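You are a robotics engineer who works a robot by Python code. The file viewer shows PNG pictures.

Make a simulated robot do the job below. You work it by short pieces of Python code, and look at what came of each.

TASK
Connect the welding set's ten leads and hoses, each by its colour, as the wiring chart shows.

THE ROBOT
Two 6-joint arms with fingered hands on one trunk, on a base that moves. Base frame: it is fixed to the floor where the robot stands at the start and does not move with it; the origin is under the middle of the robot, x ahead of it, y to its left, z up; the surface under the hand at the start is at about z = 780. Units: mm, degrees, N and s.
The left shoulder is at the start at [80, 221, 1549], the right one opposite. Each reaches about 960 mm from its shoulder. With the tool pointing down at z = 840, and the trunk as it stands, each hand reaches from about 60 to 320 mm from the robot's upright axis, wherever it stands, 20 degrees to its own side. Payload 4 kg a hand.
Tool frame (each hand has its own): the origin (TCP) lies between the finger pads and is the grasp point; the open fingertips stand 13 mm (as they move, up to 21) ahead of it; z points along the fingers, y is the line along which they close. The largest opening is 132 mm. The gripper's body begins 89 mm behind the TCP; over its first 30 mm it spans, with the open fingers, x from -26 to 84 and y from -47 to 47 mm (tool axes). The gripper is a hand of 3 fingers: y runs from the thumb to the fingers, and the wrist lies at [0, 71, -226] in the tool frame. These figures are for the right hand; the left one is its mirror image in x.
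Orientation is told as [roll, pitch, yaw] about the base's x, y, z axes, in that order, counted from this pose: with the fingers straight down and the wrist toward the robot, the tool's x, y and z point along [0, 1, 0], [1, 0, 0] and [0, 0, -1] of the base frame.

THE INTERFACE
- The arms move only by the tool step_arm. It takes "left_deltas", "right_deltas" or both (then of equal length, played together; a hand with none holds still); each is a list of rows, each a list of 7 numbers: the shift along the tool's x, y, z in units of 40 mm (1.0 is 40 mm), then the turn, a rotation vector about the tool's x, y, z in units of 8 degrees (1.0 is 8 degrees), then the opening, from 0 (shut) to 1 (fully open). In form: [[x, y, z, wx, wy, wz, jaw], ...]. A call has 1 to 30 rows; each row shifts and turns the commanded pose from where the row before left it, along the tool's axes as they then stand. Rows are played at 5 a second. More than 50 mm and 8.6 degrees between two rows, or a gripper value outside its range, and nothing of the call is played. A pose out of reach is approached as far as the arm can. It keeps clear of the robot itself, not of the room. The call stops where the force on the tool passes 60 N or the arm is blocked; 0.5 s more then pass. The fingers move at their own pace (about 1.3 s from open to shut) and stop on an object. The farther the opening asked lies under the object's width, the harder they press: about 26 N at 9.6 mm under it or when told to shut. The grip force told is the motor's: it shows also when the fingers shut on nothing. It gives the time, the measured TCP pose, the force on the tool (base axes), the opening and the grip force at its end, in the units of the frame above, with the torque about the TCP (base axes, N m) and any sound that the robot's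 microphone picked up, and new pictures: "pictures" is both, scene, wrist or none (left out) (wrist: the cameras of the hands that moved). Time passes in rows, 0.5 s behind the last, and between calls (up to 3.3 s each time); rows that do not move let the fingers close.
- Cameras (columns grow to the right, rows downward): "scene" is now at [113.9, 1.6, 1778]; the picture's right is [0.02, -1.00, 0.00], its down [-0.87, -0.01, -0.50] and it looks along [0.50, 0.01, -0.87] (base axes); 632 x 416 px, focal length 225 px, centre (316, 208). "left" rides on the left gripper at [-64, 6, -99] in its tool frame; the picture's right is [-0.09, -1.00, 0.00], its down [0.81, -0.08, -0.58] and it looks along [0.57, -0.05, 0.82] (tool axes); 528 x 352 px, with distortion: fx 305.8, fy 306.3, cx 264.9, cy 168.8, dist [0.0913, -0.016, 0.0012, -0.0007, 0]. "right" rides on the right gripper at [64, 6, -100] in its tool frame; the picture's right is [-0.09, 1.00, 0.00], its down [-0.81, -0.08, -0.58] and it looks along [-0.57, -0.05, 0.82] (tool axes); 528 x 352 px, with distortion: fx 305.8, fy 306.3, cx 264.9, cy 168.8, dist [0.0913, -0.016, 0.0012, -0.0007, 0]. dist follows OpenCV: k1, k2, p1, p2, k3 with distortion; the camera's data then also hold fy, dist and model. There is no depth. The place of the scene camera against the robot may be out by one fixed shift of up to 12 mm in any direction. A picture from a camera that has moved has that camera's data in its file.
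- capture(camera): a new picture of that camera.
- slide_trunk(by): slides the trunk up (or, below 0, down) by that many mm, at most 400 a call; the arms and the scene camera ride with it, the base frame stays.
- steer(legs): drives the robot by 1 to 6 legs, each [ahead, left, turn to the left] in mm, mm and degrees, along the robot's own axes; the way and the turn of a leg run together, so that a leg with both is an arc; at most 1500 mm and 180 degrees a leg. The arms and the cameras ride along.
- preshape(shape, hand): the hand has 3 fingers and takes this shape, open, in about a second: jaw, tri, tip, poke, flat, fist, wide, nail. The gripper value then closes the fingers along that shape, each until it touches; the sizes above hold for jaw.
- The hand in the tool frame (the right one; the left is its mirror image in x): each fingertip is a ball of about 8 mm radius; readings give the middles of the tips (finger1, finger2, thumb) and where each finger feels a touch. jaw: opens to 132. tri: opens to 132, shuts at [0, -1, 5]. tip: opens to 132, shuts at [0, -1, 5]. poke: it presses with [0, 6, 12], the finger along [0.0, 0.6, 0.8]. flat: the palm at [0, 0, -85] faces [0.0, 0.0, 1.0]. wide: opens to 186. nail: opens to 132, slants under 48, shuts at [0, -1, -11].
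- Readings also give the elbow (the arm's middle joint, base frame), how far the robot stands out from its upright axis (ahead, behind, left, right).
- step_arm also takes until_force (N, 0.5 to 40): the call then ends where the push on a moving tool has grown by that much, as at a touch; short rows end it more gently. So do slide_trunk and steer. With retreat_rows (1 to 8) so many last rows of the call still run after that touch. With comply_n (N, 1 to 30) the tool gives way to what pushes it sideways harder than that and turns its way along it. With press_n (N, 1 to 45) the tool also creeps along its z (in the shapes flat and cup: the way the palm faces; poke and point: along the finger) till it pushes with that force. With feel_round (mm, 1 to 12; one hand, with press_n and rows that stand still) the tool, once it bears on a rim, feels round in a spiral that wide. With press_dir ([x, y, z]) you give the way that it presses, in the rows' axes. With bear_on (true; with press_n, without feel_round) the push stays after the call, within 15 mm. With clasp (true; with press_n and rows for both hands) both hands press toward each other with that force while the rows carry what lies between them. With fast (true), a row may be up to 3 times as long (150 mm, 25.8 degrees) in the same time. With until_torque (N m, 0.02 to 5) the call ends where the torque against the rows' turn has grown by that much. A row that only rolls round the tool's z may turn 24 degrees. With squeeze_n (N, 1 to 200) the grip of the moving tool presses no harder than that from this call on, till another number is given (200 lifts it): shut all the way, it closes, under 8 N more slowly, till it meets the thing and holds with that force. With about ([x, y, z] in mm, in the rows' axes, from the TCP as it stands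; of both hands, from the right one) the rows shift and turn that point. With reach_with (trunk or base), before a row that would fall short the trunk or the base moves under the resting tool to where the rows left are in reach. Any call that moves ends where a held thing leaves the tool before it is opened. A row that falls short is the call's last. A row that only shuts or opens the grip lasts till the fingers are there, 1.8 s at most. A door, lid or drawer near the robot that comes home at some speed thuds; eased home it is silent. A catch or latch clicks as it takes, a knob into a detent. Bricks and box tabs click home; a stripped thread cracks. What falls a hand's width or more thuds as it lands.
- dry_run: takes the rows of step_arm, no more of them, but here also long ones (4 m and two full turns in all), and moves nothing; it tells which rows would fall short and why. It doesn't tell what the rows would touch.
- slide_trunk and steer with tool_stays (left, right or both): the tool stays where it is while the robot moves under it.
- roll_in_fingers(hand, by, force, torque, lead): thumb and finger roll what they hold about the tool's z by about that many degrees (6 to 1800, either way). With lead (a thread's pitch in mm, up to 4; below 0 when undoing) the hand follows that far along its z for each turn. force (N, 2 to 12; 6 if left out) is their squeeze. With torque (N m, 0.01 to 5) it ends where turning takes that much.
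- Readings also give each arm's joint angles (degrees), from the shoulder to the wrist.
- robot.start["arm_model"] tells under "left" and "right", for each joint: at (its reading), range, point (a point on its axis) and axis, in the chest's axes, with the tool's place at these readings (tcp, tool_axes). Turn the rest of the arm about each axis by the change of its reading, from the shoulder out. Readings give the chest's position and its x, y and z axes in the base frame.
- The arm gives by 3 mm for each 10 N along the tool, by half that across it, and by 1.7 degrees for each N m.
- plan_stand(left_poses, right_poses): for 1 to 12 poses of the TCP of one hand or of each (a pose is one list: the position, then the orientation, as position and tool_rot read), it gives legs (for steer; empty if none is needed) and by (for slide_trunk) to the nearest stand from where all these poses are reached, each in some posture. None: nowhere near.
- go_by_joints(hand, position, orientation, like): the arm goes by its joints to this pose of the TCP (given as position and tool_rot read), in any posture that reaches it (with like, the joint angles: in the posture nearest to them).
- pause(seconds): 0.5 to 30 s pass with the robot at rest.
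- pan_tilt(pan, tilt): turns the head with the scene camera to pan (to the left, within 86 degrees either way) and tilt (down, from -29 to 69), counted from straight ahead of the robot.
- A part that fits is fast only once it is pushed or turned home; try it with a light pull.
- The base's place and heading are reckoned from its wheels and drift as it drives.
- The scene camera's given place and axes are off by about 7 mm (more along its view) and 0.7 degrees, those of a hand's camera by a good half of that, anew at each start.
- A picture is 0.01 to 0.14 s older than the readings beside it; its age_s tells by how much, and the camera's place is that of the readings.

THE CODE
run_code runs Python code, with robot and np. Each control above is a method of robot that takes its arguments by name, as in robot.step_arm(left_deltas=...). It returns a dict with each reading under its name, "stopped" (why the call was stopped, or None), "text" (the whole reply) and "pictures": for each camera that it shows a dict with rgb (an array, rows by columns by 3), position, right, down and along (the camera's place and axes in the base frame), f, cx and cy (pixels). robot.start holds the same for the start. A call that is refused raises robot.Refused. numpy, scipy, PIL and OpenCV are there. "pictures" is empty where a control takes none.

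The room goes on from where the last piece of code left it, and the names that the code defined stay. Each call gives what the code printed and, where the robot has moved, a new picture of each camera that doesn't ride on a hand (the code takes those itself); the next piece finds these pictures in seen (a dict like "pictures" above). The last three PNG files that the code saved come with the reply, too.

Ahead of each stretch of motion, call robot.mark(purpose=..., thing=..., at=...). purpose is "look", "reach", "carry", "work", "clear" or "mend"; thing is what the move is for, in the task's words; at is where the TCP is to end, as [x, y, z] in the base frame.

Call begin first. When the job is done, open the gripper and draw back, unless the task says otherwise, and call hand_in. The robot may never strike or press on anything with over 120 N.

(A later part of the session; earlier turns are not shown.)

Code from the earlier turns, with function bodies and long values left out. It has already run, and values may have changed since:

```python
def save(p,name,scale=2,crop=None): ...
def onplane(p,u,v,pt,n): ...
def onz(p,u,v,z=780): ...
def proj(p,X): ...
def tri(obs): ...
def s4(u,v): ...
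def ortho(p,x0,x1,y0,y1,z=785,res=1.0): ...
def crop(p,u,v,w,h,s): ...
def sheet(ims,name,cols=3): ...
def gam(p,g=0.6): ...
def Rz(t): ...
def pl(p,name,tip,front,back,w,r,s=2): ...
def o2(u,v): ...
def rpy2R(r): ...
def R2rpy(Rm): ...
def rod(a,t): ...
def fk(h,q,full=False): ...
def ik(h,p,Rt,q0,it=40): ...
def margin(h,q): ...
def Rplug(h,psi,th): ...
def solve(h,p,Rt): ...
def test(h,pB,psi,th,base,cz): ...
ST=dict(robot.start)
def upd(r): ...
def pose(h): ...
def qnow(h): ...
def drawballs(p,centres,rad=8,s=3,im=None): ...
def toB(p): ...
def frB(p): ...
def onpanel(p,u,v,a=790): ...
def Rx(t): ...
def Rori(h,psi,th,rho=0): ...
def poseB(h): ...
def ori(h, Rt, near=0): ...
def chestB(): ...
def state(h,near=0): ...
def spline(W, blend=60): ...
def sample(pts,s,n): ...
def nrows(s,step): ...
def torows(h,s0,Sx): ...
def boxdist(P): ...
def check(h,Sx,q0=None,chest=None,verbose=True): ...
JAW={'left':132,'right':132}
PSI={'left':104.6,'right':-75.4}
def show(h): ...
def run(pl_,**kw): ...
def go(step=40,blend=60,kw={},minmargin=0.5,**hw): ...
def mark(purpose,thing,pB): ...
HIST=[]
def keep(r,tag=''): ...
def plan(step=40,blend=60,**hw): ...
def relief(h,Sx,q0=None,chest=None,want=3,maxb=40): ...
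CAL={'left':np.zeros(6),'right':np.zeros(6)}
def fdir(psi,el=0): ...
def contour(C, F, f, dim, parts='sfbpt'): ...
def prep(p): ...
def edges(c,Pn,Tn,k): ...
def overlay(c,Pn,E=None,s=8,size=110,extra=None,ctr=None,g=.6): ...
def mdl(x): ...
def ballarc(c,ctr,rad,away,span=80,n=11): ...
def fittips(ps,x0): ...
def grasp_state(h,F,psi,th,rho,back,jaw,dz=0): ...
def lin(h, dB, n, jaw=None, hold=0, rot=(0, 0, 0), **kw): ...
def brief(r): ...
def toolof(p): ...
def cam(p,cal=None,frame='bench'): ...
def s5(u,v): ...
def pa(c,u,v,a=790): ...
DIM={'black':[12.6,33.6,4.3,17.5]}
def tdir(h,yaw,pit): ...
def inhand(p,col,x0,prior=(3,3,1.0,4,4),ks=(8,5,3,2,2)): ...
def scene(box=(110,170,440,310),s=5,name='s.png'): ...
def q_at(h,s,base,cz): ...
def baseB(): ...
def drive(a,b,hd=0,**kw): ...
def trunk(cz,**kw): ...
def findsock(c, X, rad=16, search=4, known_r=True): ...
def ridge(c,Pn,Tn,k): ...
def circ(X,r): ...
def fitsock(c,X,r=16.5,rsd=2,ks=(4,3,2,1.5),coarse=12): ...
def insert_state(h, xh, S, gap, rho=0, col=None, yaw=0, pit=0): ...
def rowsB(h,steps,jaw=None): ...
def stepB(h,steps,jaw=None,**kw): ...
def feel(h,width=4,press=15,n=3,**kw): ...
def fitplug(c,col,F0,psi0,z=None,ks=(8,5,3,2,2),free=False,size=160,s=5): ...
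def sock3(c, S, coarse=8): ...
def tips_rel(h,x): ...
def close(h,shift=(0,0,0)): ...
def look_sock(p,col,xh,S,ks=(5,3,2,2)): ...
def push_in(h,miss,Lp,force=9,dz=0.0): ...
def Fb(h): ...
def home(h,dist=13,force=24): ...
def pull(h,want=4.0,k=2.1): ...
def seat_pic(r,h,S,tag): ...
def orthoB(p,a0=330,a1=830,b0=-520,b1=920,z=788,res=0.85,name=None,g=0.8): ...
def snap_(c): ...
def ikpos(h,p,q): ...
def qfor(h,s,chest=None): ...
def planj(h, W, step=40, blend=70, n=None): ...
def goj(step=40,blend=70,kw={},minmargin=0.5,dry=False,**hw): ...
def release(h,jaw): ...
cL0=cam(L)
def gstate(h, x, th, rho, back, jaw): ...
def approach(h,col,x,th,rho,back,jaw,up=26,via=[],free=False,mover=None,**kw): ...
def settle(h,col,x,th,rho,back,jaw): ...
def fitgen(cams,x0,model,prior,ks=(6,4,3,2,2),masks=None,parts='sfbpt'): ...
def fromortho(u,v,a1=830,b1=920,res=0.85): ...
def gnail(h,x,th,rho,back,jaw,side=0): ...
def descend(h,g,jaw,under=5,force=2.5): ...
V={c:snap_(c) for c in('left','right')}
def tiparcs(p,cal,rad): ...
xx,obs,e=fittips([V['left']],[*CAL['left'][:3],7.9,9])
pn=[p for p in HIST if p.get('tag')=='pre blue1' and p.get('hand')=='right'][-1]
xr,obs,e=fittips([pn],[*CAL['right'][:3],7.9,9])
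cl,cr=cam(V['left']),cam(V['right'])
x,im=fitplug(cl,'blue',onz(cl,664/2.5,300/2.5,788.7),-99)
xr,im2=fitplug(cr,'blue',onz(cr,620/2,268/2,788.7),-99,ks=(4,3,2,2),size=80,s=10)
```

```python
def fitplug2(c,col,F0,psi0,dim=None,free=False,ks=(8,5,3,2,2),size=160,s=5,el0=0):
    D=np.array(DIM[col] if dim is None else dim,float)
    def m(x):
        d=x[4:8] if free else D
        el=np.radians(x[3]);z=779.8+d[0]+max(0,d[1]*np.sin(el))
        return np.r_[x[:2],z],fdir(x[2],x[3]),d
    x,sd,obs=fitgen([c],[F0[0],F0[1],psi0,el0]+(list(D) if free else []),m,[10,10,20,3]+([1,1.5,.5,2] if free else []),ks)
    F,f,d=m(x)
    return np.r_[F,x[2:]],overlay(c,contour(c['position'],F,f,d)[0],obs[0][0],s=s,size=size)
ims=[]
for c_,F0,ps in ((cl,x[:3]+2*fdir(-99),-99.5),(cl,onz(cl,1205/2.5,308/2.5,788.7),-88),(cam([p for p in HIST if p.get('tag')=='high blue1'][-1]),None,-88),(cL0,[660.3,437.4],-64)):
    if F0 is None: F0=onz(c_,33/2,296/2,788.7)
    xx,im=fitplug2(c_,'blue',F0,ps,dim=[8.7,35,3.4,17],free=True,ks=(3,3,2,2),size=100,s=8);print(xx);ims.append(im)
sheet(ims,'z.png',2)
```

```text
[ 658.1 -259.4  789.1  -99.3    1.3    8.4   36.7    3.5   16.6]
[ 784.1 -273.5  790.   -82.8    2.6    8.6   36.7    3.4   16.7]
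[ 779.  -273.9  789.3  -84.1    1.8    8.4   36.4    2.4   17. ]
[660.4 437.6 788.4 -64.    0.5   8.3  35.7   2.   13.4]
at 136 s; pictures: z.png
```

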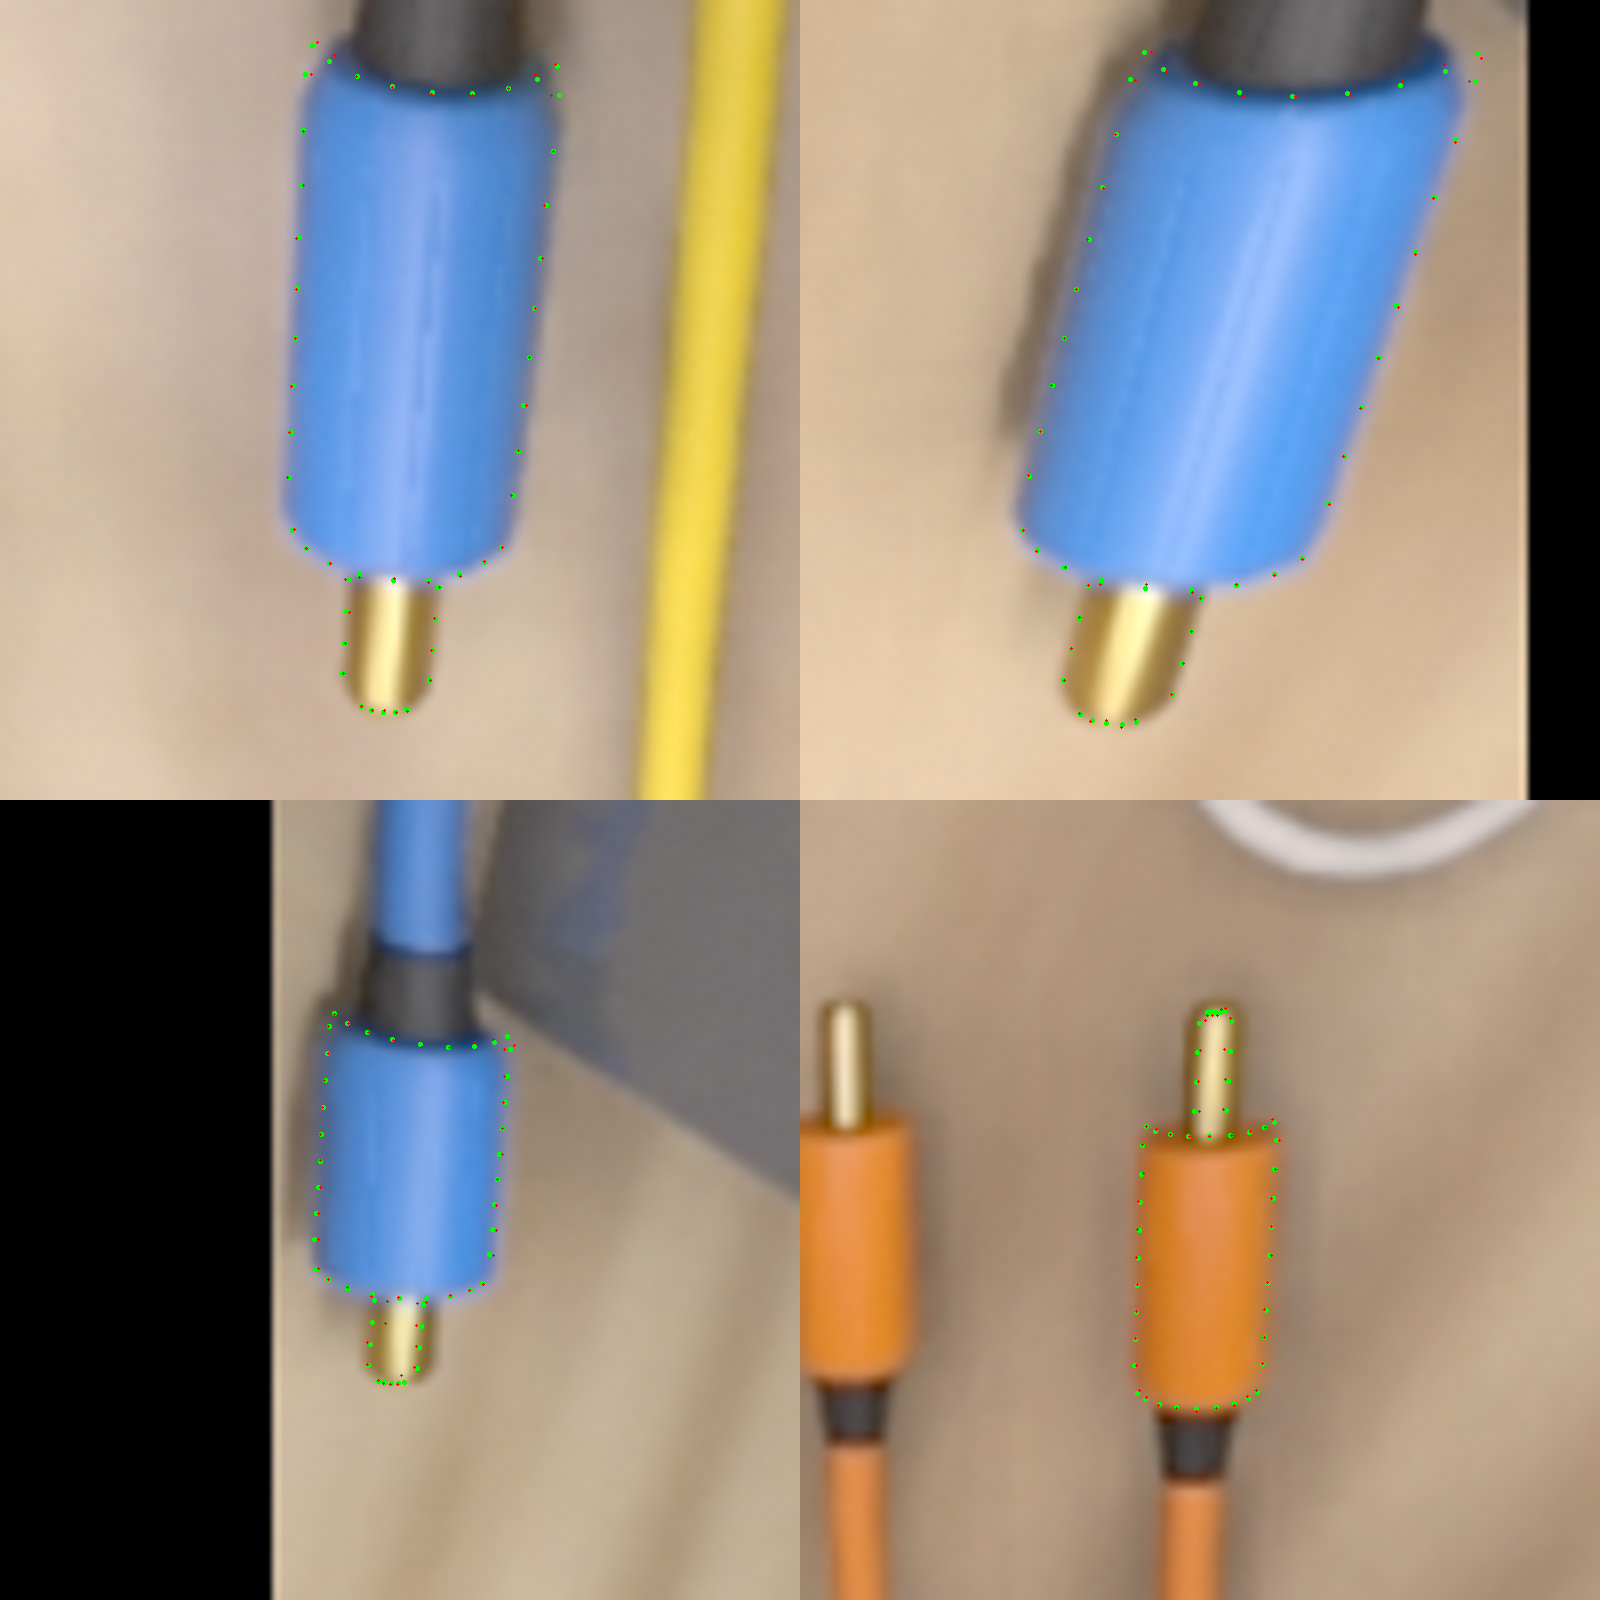

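```python
DIM['blue']=[8.6,36.2,3.45,16.7]
CAL['left'][:3]=[-0.4,-7.9,1.3]
def gnail(h,x,th,rho,back,jaw,side=0):
    Rt=Rori(h,x[3],th,rho);sg=1 if h=='right' else -1
    zt0=-10.8 if h=='left' else -11.3
    low=min((Rt@np.array([0,-(jaw/2+8),zt0-1.2]))[2]-10.8,(Rt@np.array([12*sg,jaw/2+7.5,zt0]))[2]-9.0)
    zt=779.7-low;G=np.array(x[:3],float)-back*fdir(x[3])+side*Rt[:,1];zz=(zt-G[2])/-Rt[2,2]
    return np.r_[G-Rt@[0,0,zz],x[3],th,rho,jaw]
x,_=fitplug2(cam(V['left']),'blue',[658,-259.4],-99.3,ks=(3,2,2));print(x)
g=gnail('left',x,8.5,0,19.8,28,side=7);g1=g.copy();g1[2]+=12;print(g)
r=go(step=24,left=[g1+[0,0,22,0,0,0,0],g1],blend=20,kw=dict(pictures='wrist'))
c=cam(keep(r,'near blue')['left']);x2,im=fitplug2(c,'blue',x[:2],x[3]);print(x2,ST['left_fingertips']);tips_rel('left',x2)
im.save('z.png');save(gam(c,.7),'l.png',2)
```

```text
[ 658.4 -259.2  789.4  -99.3    1.7]
[ 654.4 -240.   779.8  -99.3    8.5    0.    28. ]
left rows 5 ik err 0.0 min margin 10.0 at 0 [ -24.9    9.4   90.    -2.7  -58.7 -162. ] end [ -26.2   10.5   78.6   -5.8  -48.7 -157.8] clear [ 97.7 121.2 102.6 115.6 144.5 436.4 308.2]
stopped: None t 137.6
left state [ 653.7 -238.8  794.6  -99.3    8.6   -0.2   28.2] F [-0.4 -0.  -0.2] M [0.02, 0.01, -0.02] grip 0.1 q [ -26.4    9.8   80.    -5.8  -49.5 -157.8]
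[ 658.4 -260.8  791.   -99.1    4.2] [[-12.4, 21.6, -10.7], [12.3, 22.3, -10.7], [-0.3, -22.8, -12.5]]
   along -34.9 side -29.7 up 12.4
   along -10.5 side -30.4 up 16.0
   along -23.1 side 14.7 up 15.8
at 138 s; pictures: scene, z.png, l.png
```

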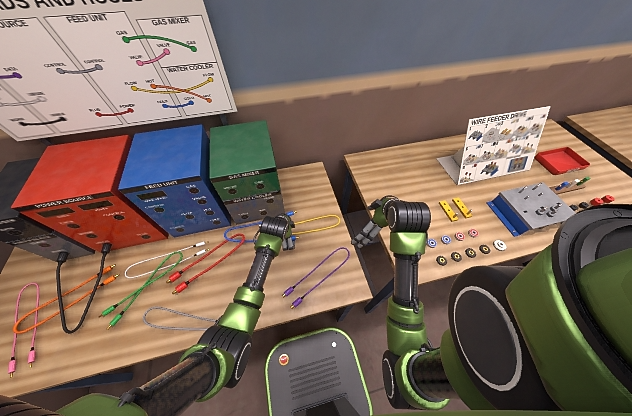

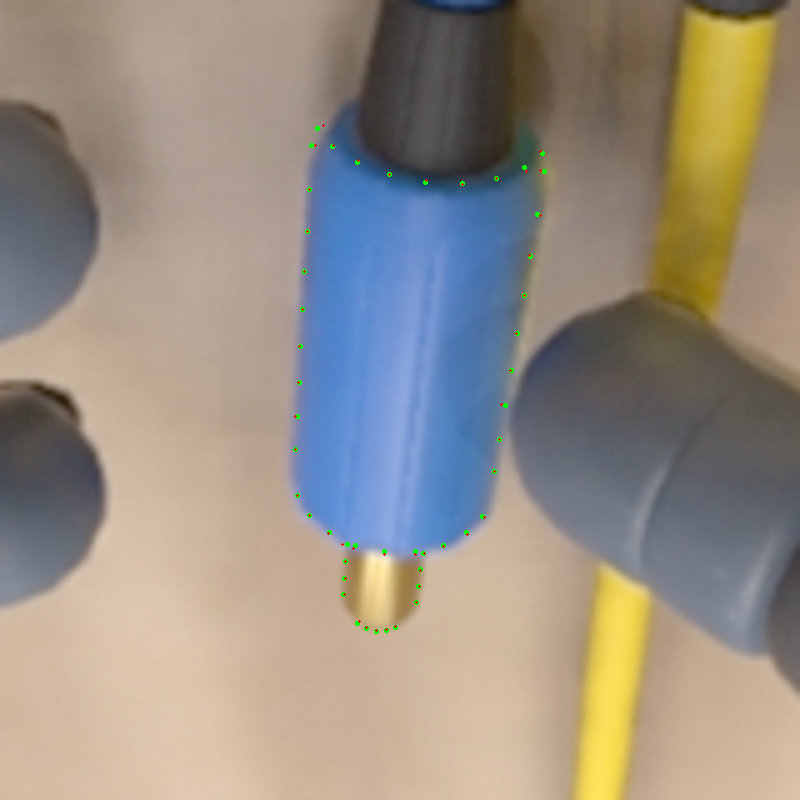

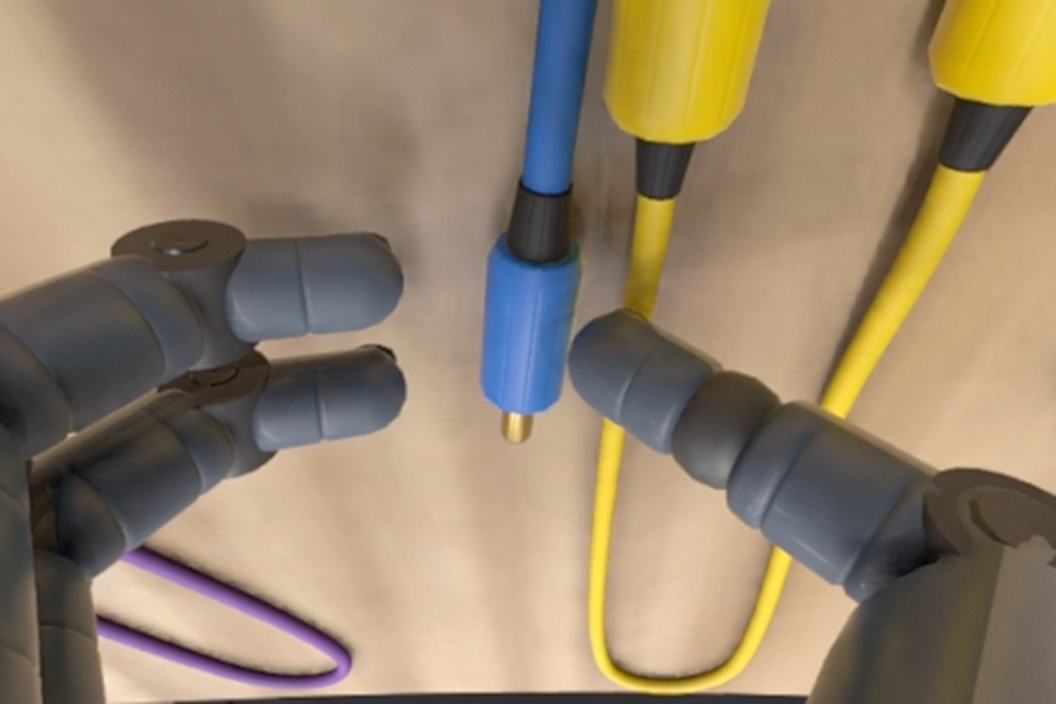

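```python
def guarded(h,Sx,force):
    s=state(h,PSI[h]);s[6]=JAW[h]
    Q,e,mg=check(h,np.array(Sx),verbose=False);assert e<2 and mg>0,(e,mg)
    r=upd(robot.step_arm(**{h+'_deltas':torows(h,s,Sx)},until_force=force,pictures='wrist'));JAW[h]=Sx[-1][6];PSI[h]=Sx[-1][3]
    brief(r);show(h);print('   touch',r.get(h+'_touch'));return r
def scoop(h,x,th,rho,back,jaw,shift,dpsi=0,force=4):
    # shift: how far the plug is eased along the tool's y (+ toward the fingers, pushed by the thumb)
    sg=np.sign(shift);off=sg*(jaw/2+8-16)
    g0=gnail(h,x,th,rho,back,jaw,side=off);yv=Rori(h,x[3],th,rho)[:,1]
    xe=np.array(x,float).copy();xe[:3]+=shift*yv*[1,1,0];xe[3]+=dpsi
    g1=gnail(h,xe,th,rho,back,jaw,side=off-sg*1.5)
    s=state(h,PSI[h]);s[6]=jaw;a=g0.copy();a[2]+=8;b=g1.copy();b[2]+=3
    n1=max(2,int(np.ceil(np.linalg.norm(a[:3]-s[:3])/4.5)));n2=max(2,int(np.ceil(abs(shift)/4)))
    Sx=[s+(a-s)*i/n1 for i in range(1,n1+1)]+[a+(b-a)*i/n2 for i in range(1,n2+1)]+[b-[0,0,1.3*k,0,0,0,0] for k in range(1,7)]
    return guarded(h,Sx,force),xe
r,xe=scoop('left',x2,12,0,19.8,28,15,dpsi=-3.5)
c=cam(keep(r,'at blue')['left']);x3,im=fitplug2(c,'blue',xe[:2],xe[3],ks=(12,8,5,3,2,2));print(x3,ST['left_fingertips']);tips_rel('left',x3)
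im.save('z.png');save(gam(c,.7),'l.png',2)
```

```text
stopped: stopped in row 10 (left hand): the force on the tool changed by as much as was asked; the commanded pose now lies on the row's line, as far along as the tool got t 140.2
   stopped in row 10 (left hand): the force on the tool changed by as much as was asked; the commanded pose now lies on the row's line, as far along as the tool got
left state [ 644.2 -238.6  781.1 -102.4   11.7    0.2   28.3] F [-0.2  1.   0.5] M [0.0, -0.05, 0.04] grip 0.0 q [ -25.1    8.2   79.6    0.9  -46.1 -163.5]
   touch None
[ 645.5 -256.1  792.  -105.3    5.7] [[-12.4, 21.6, -10.7], [12.3, 22.3, -10.7], [-0.3, -22.8, -12.5]]
   along -29.7 side -28.2 up -3.0
   along -5.5 side -27.7 up 2.0
   along -20.5 side 16.7 up 1.4
at 140 s; pictures: scene, z.png, l.png
```

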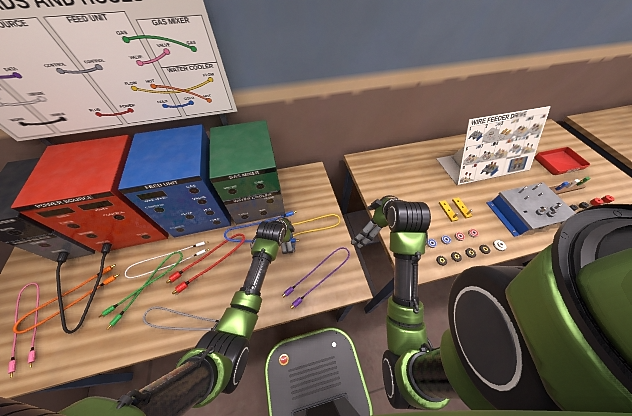

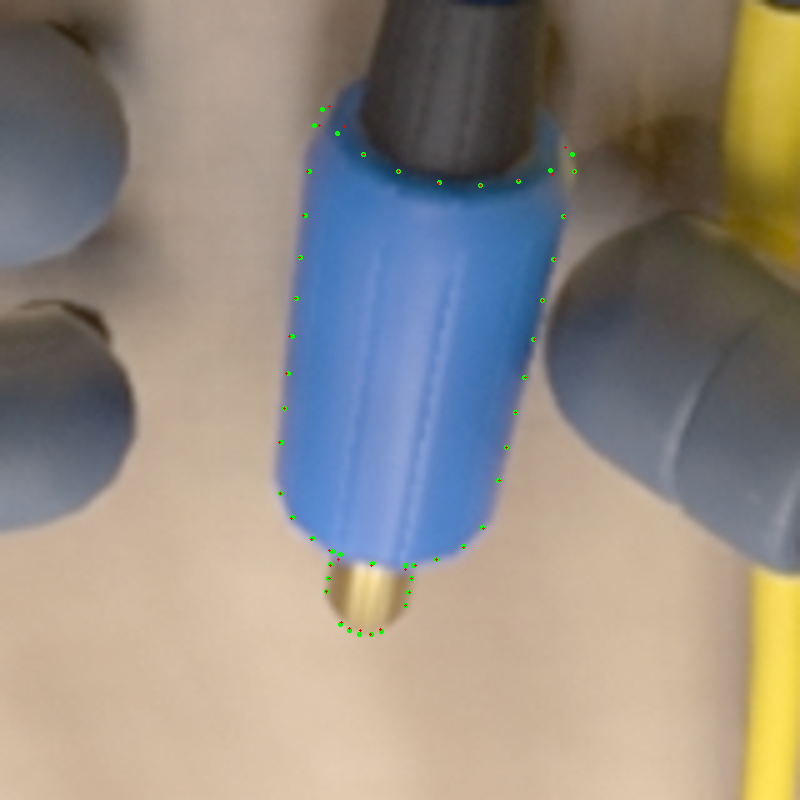

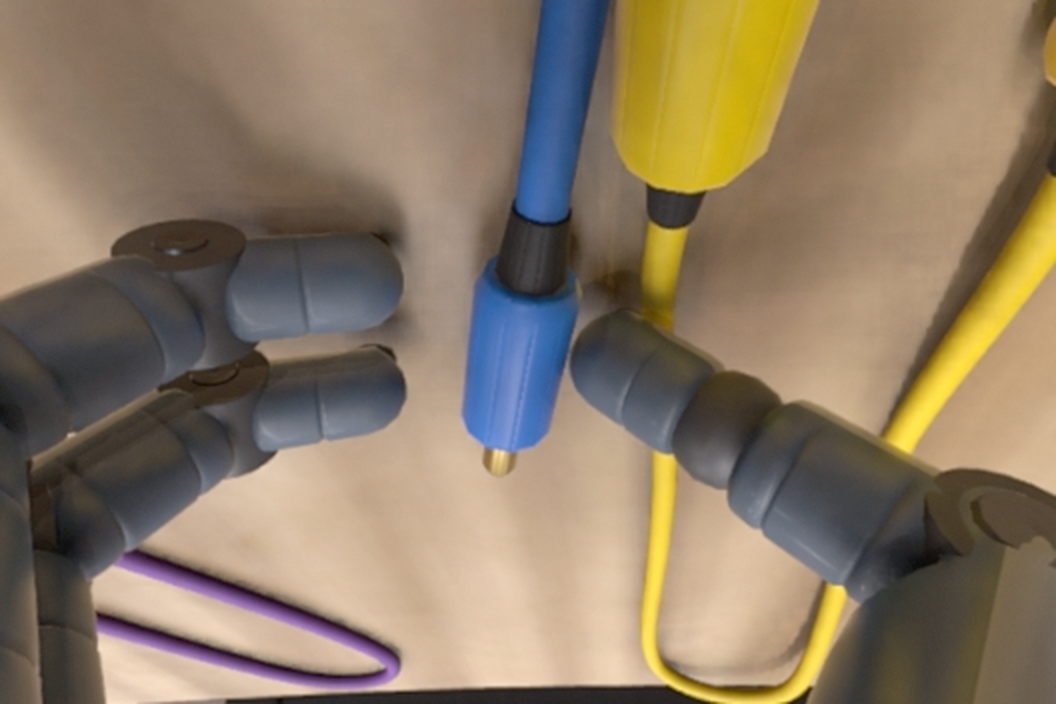

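```python
def adjust_close(h,dB,dori,pre_jaw=None):
    s=state(h,PSI[h]);s[6]=JAW[h];s2=s.copy()
    R1=Rori(h,*s[3:6]);s2[3:6]+=dori;R2=Rori(h,*s2[3:6]);G=np.array([0,0,-11.])
    s2[:3]+=np.array(dB)+R1@G-R2@G;s3=s2.copy();s3[6]=0
    r=upd(robot.step_arm(**{h+'_deltas':torows(h,s,[s2,s3,s3,s3])},pictures='wrist'));JAW[h]=0;PSI[h]=s2[3]
    brief(r);show(h);print('   touch',r.get(h+'_touch'),'tips',ST[h+'_fingertips']);return r
r=adjust_close('left',-1.8*fdir(-104)+[0,0,-1.8],[-1.5,0,-2.7])
V=keep(r,'grip blue2')
xh,sd,im=inhand(V['left'],'blue',[18.5,0,-8,0,8],prior=(5,5,5,5,8));print(xh,sd)
im.save('z.png');save(gam(V['left'],.7),'l.png',2)
```

```text
stopped: None t 141.8
left state [ 643.9 -238.9  779.6 -104.    11.6   -2.3   14.9] F [ 1.7 -0.9  2.5] M [-0.0, -0.07, -0.02] grip 26.2 q [ -24.5    9.8   77.9    3.2  -48.4 -166.3]
   touch [[-10.8, 6.3, -10.5], [11.3, 7.5, -10.5], [0.2, -9.7, -12.9]] tips [[-12.5, 13.2, -12.6], [11.9, 12.1, -11.5], [-0.1, -15.5, -13.7]]
[18.5 -1.8 -9.5  0.3  5.2] [0.5 0.1 0.5 0.2 0.4]
at 142 s; pictures: scene, z.png, l.png
```

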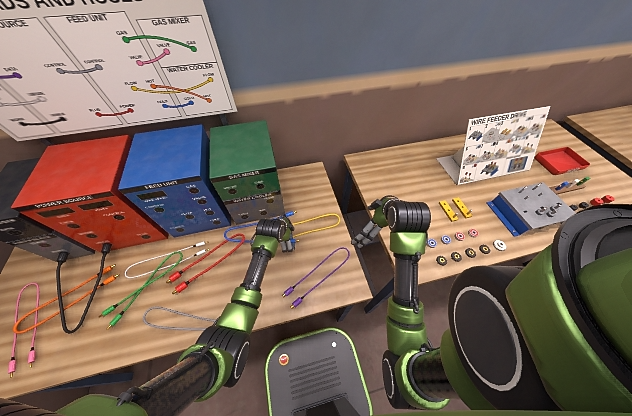

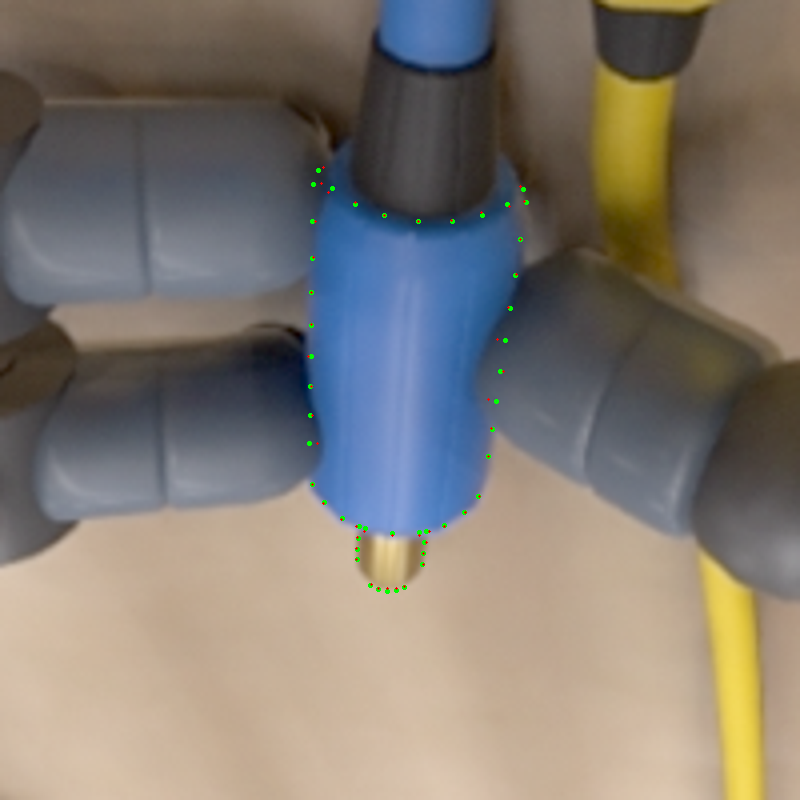

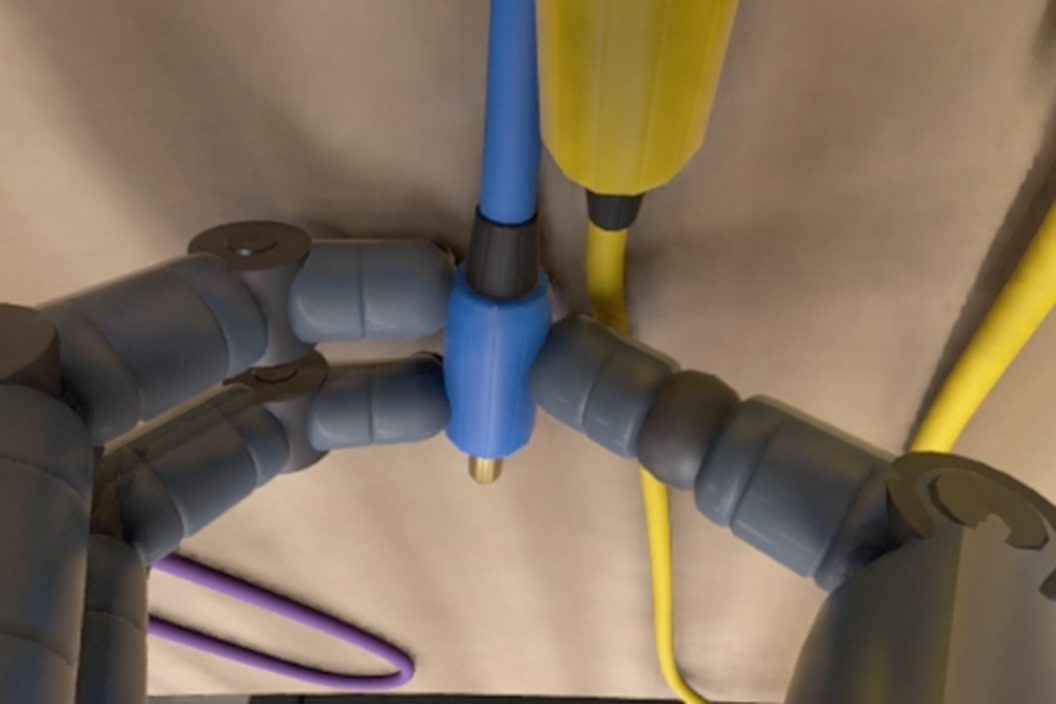

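```python
def gripcheck(r,h,col,xh,tag=''):
    V=keep(r,tag);x,sd,im=inhand(V[h],col,xh,prior=(5,5,5,5,8))
    T=np.array(ST[h+'_fingertips']);f=tdir(h,x[3],x[4])
    offs=[float((x[:3]+f*((t-x[:3])@f)-t)[2].round(1)) for t in T]
    print('   inhand',x,'axis beyond tips',offs,'tips',T.tolist(),'touch',r.get(h+'_touch'));return x,im
mark('carry','blue lead',[762,-70,815])
r=go(step=26,blend=30,left=[[644,-238,805,-103,14,-2,0],[650,-212,905,-97,40,0,0]],kw=dict(pictures='wrist'))
xh1,im1=gripcheck(r,'left','blue',xh)
sheet([im,im1],'z.png',2)
save(gam(snap_('right'),.7),'r.png',2)
```

```text
relief left (-5, 0) 0.1
left rows 9 ik err 0.0 min margin 1.7 at 8 [  -8.7    4.8   95.9   34.2  -57.7 -170.3] end [  -8.7    4.8   95.9   34.2  -57.7 -170.3] clear [ 87.6 104.4  98.2 120.  118.9 428.8 292.9]
stopped: None t 144.1
left state [ 649.5 -210.9  904.1  -97.2   40.3   -0.3   13.8] F [ 0.2  0.1 -0.4] M [0.02, -0.0, -0.03] grip 26.2 q [  -8.5    4.6   96.6   34.4  -58.4 -170.2]
   inhand [19.2 -1.7 -8.9  0.9  4.3] axis beyond tips [0.5, 3.0, 3.3] tips [[-12.0, 13.1, -11.7], [11.8, 12.9, -12.4], [-0.1, -15.5, -13.7]] touch [[-11.3, 8.0, -10.8], [11.5, 7.8, -9.9], [-0.2, -9.8, -12.3]]
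at 144 s; pictures: scene, z.png, r.png
```

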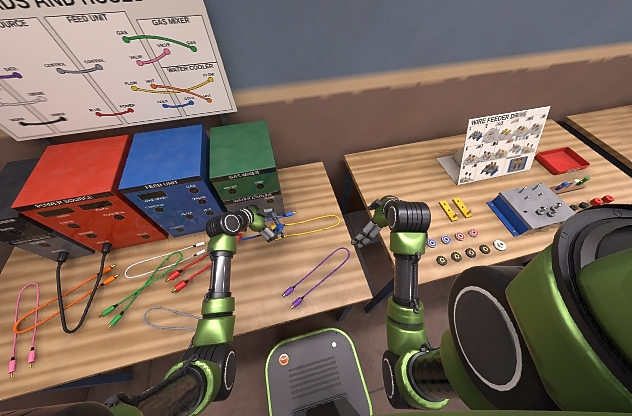

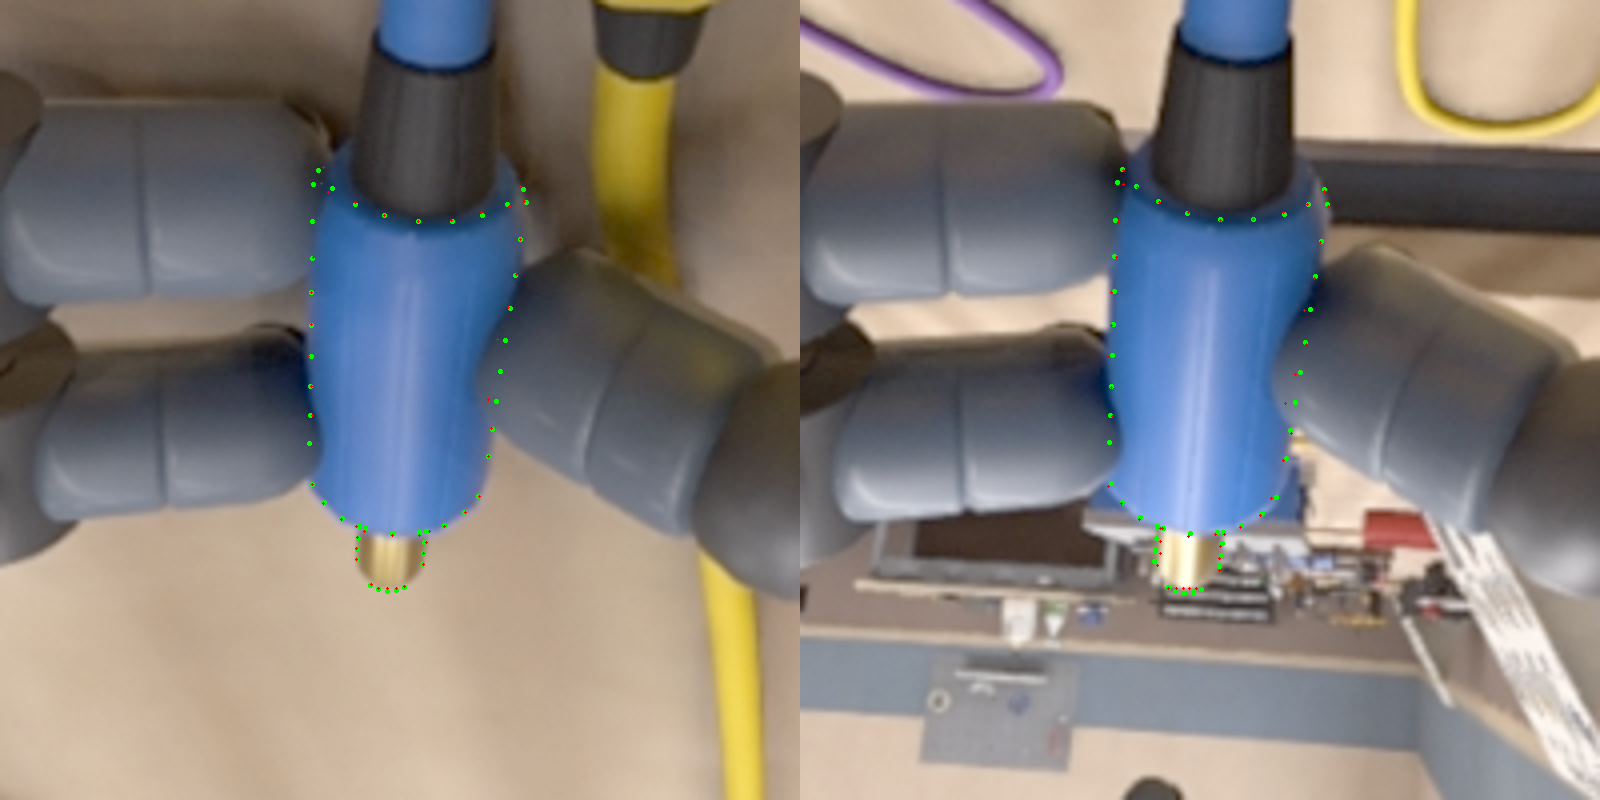

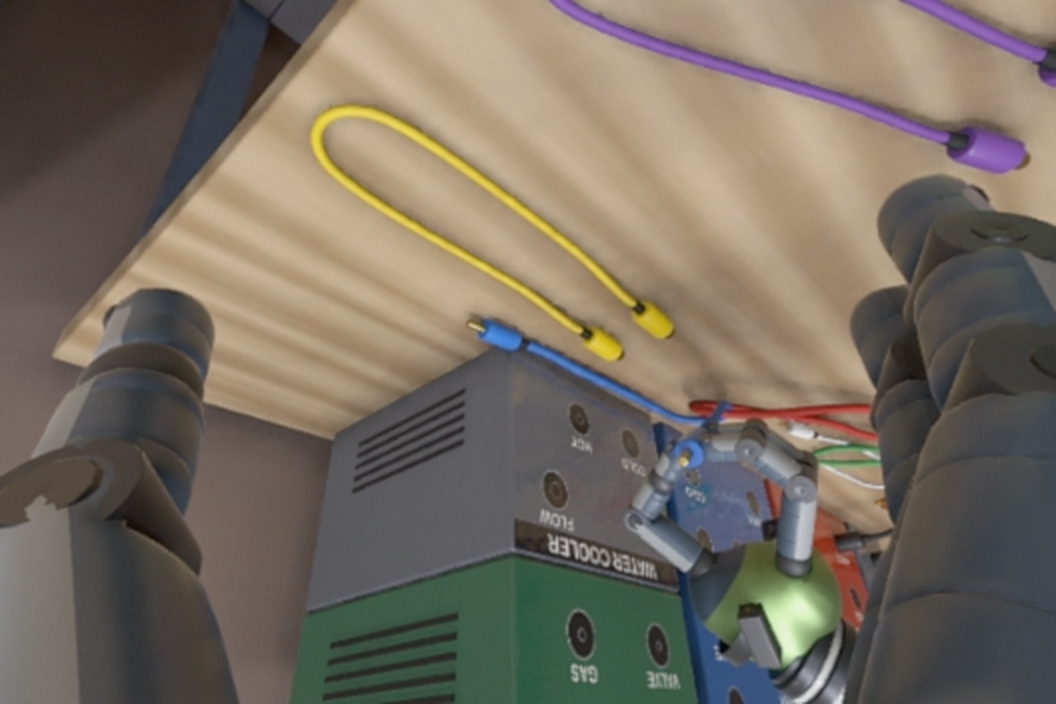

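```python
r=go(step=30,left=[[660,-150,1080,-93,68,0,0],[670,-70,1350,-85,86,0,0]],kw=dict(pictures='wrist'))
xh2,im2=gripcheck(r,'left','blue',xh1)
sheet([im1,im2],'z.png',2)
save(gam(snap_('right'),.7),'r.png',2)
```

```text
relief left (-5, 0) 0.6
left rows 18 ik err 0.0 min margin 2.1 at 0 [  -7.7    5.3   95.9   35.5  -59.5 -169.9] end [  20.3   25.8  120.8   67.4  -79.5 -123. ] clear [ 86.  107.1 104.7 109.6 126.8 345.2 289.3]
stopped: None t 148.9
left state [ 670.9  -68.3 1350.1  -85.1   86.1    0.2   13.9] F [-0.6  0.2 -2. ] M [-0.03, 0.02, 0.0] grip 26.3 q [  20.5   25.7  121.9   67.5  -79.6 -122.5]
   inhand [18.2 -1.8 -9.4  0.7  3.4] axis beyond tips [0.5, 2.6, 3.2] tips [[-12.0, 13.1, -11.7], [11.8, 12.9, -12.4], [-0.1, -15.5, -13.7]] touch [[-11.4, 7.4, -9.8], [10.5, 7.4, -10.1], [-0.1, -9.2, -11.7]]
at 150 s; pictures: scene, z.png, r.png
```

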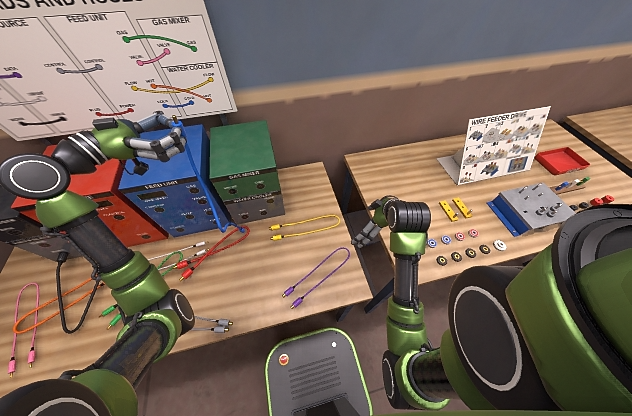

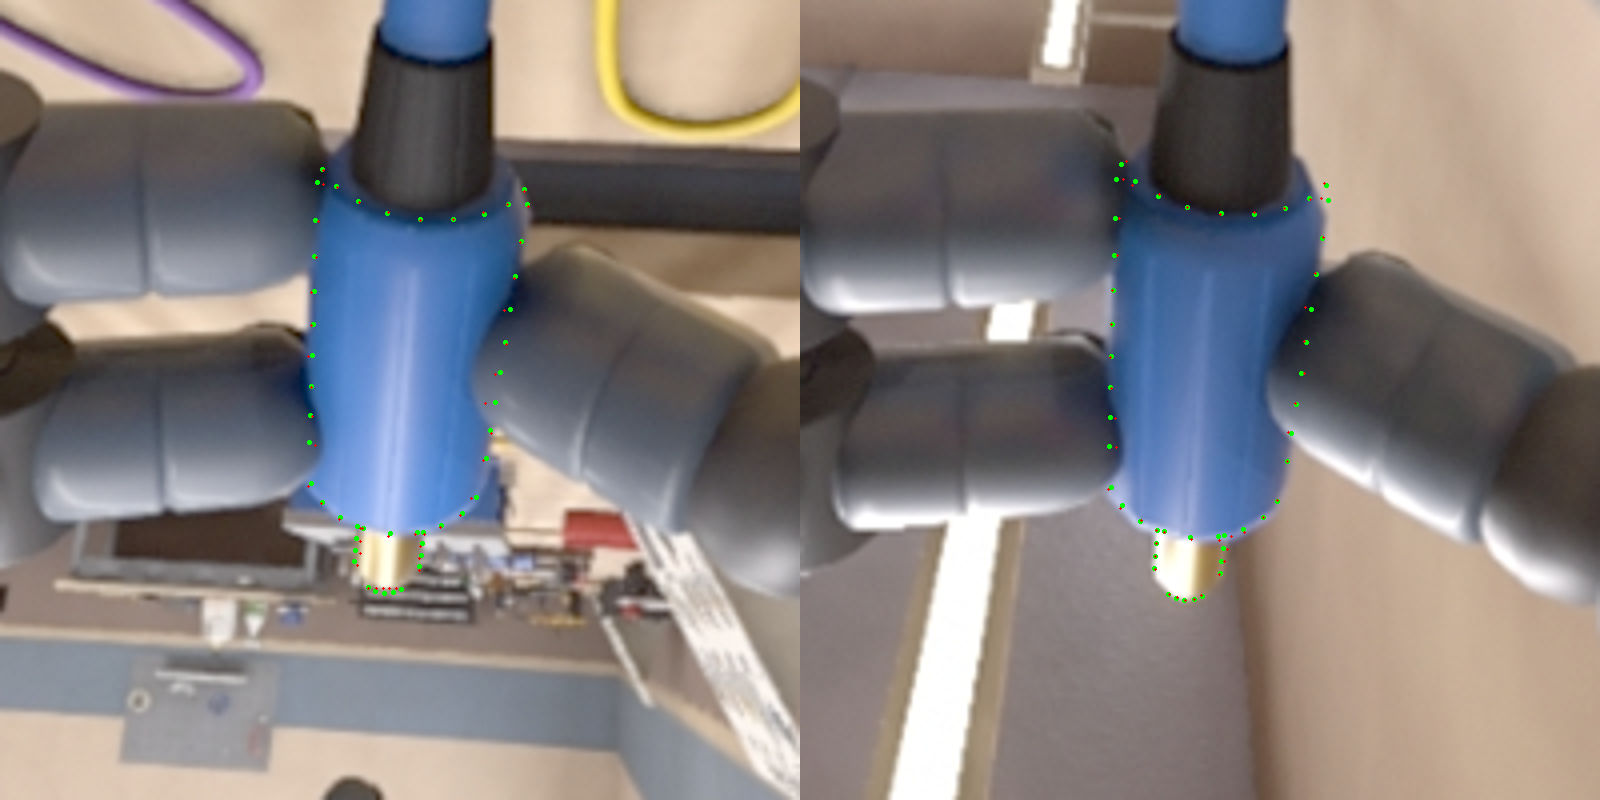

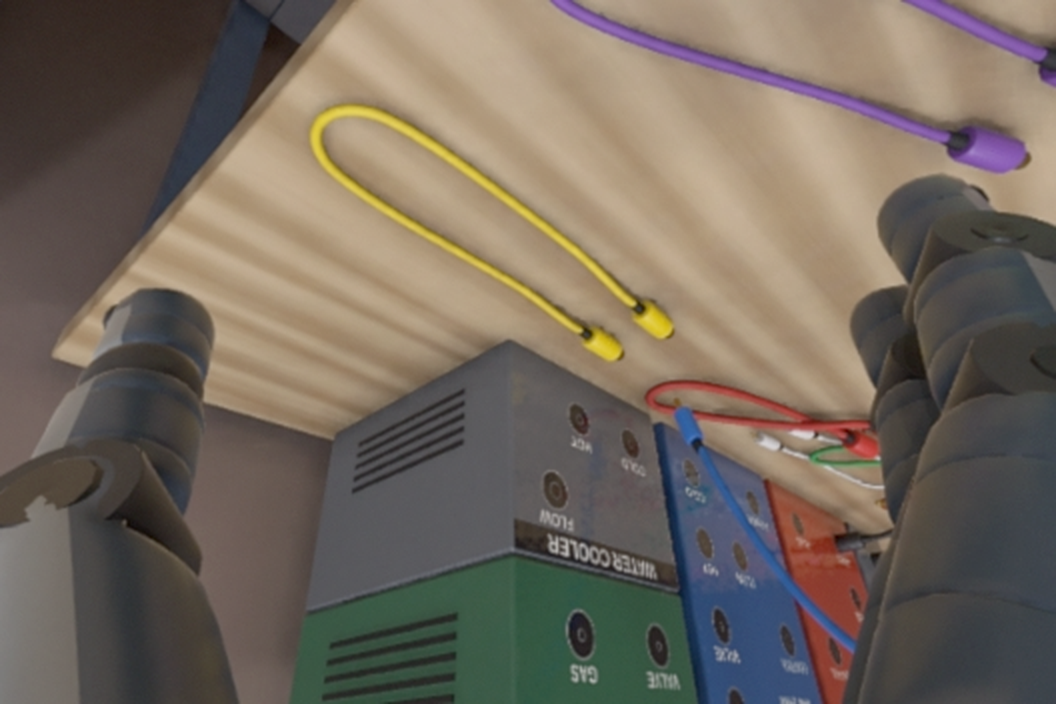

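```python
S4=snap_('scene');orthoB(S4,name='o.png')
Vr=HIST[-2];cr=cam(Vr);cs=cam(S4)
print(tri([(cr,678/2,402/2),(cs,246,231)]),tri([(cr,695/2,445/2),(cs,239,229)]))
crop(S4,215,240,130,100,10).save('z.png')
```

```text
[737.6 -56.6 802.9] [735.  -37.7 840.7]
at 151 s; pictures: o.png, z.png
```

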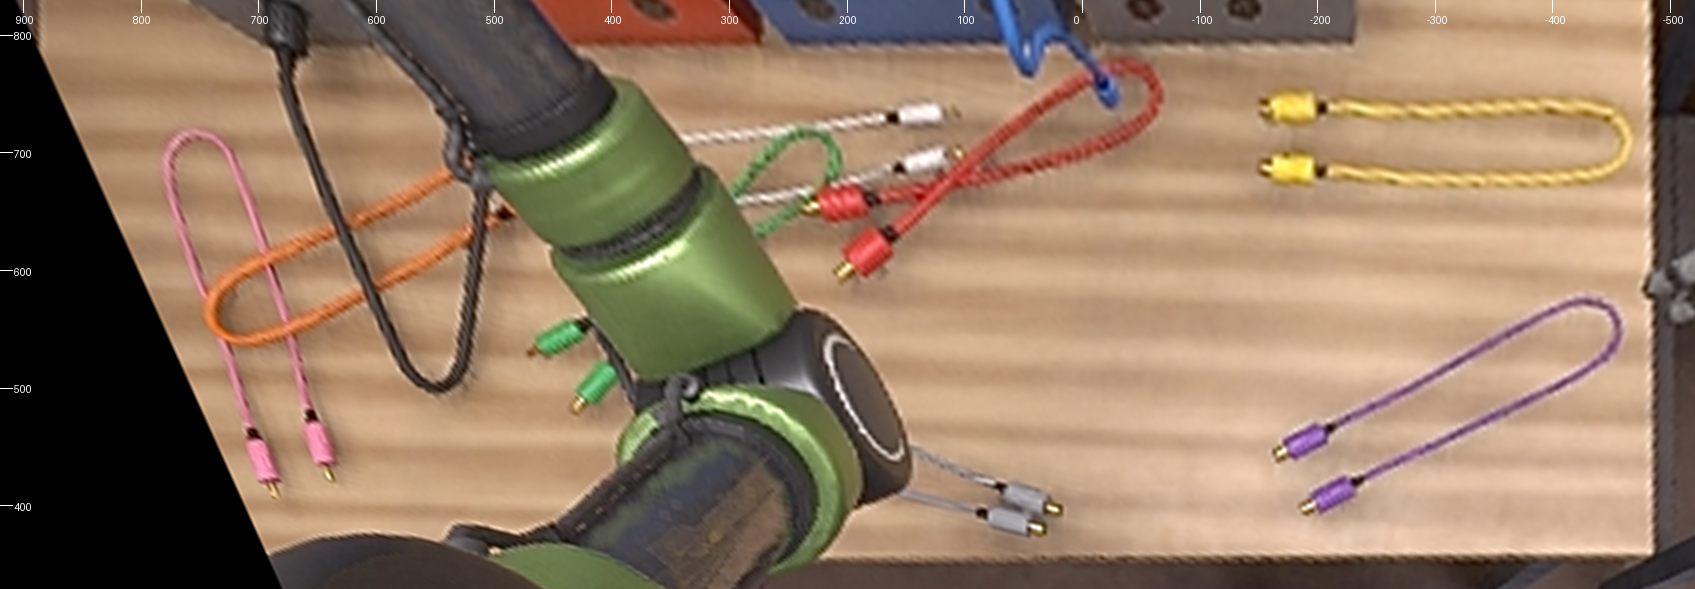

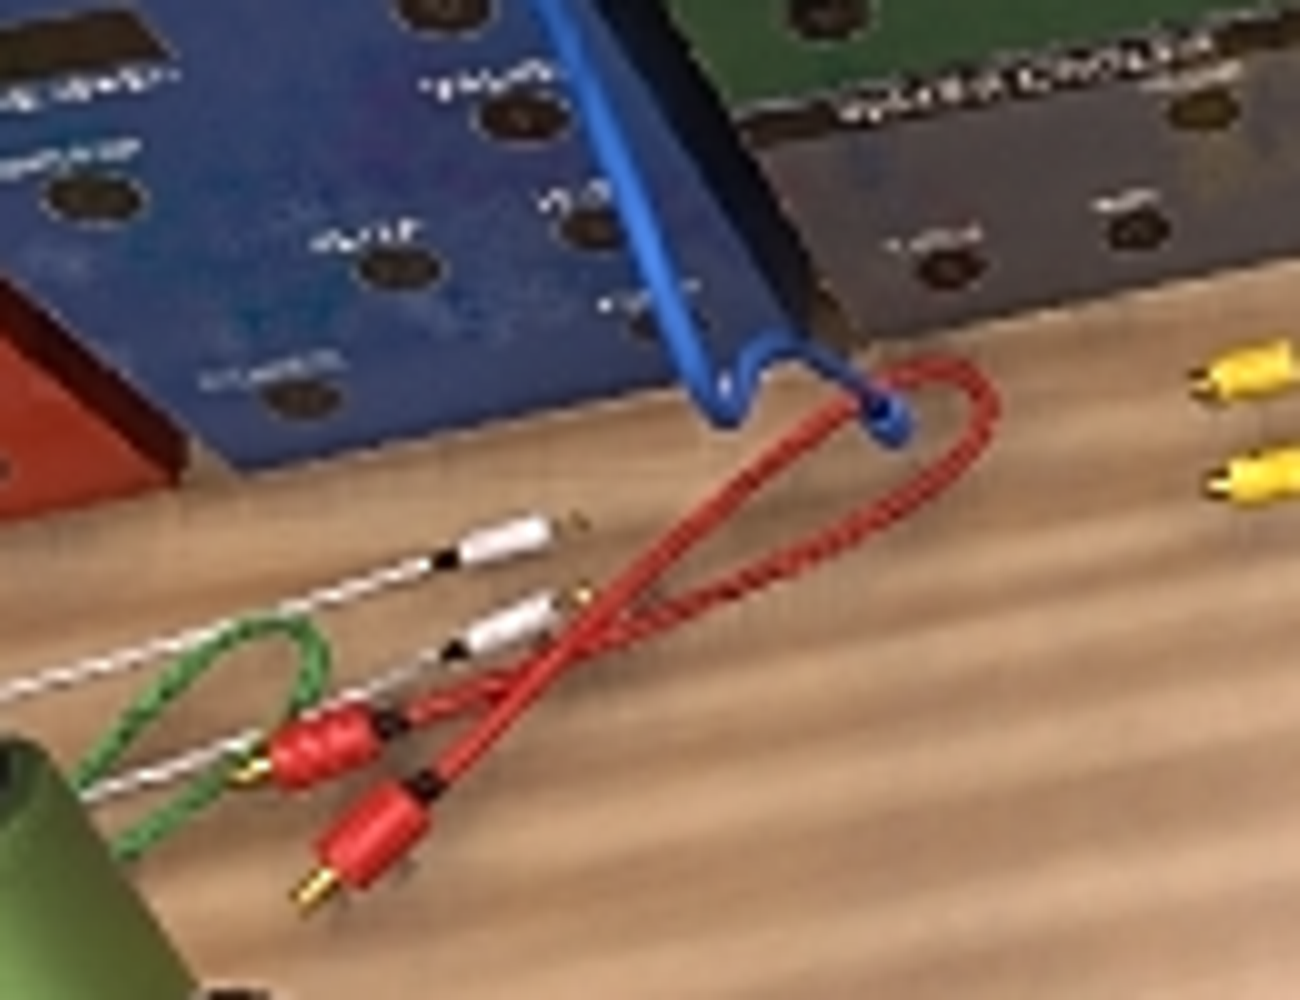

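```python
r=go(step=30,blend=40,left=[[675,-80,1405,-80,86,0,0],[690,-130,1410,-45,84,0,0],[665,-175,1395,-5,82,0,0]],kw=dict(pictures='wrist'))
xh3,im3=gripcheck(r,'left','blue',xh2)
Vr=snap_('right');save(gam(Vr,.7),'r.png',2)
S4=snap_('scene');crop(S4,250,220,160,120,8).save('z.png')
```

```text
relief left (0, -16) 1.0
left rows 18 ik err 0.0 min margin 4.0 at 11 [ -20.2   36.8  143.   -31.  -105.6 -103.5] end [-42.9  28.2 136.4 -76.8 -92.8 -80.1] clear [255.1 271.3 211.4 261.7 288.5 269.5 289.5]
stopped: None t 156.4
left state [ 663.9 -176.7 1394.7   -5.1   82.     0.4   13.4] F [-0.5 -0.  -0.5] M [-0.02, -0.04, 0.0] grip 26.2 q [-43.7  27.9 137.3 -77.7 -92.9 -80.8]
   inhand [18.4 -1.  -8.2  1.8  2.3] axis beyond tips [2.3, 3.9, 4.7] tips [[-12.0, 13.1, -11.7], [11.8, 12.9, -12.4], [0.4, -14.4, -13.7]] touch [[-11.7, 7.7, -10.0], [11.2, 6.7, -10.5], [0.1, -8.8, -11.9]]
at 157 s; pictures: scene, r.png, z.png
```

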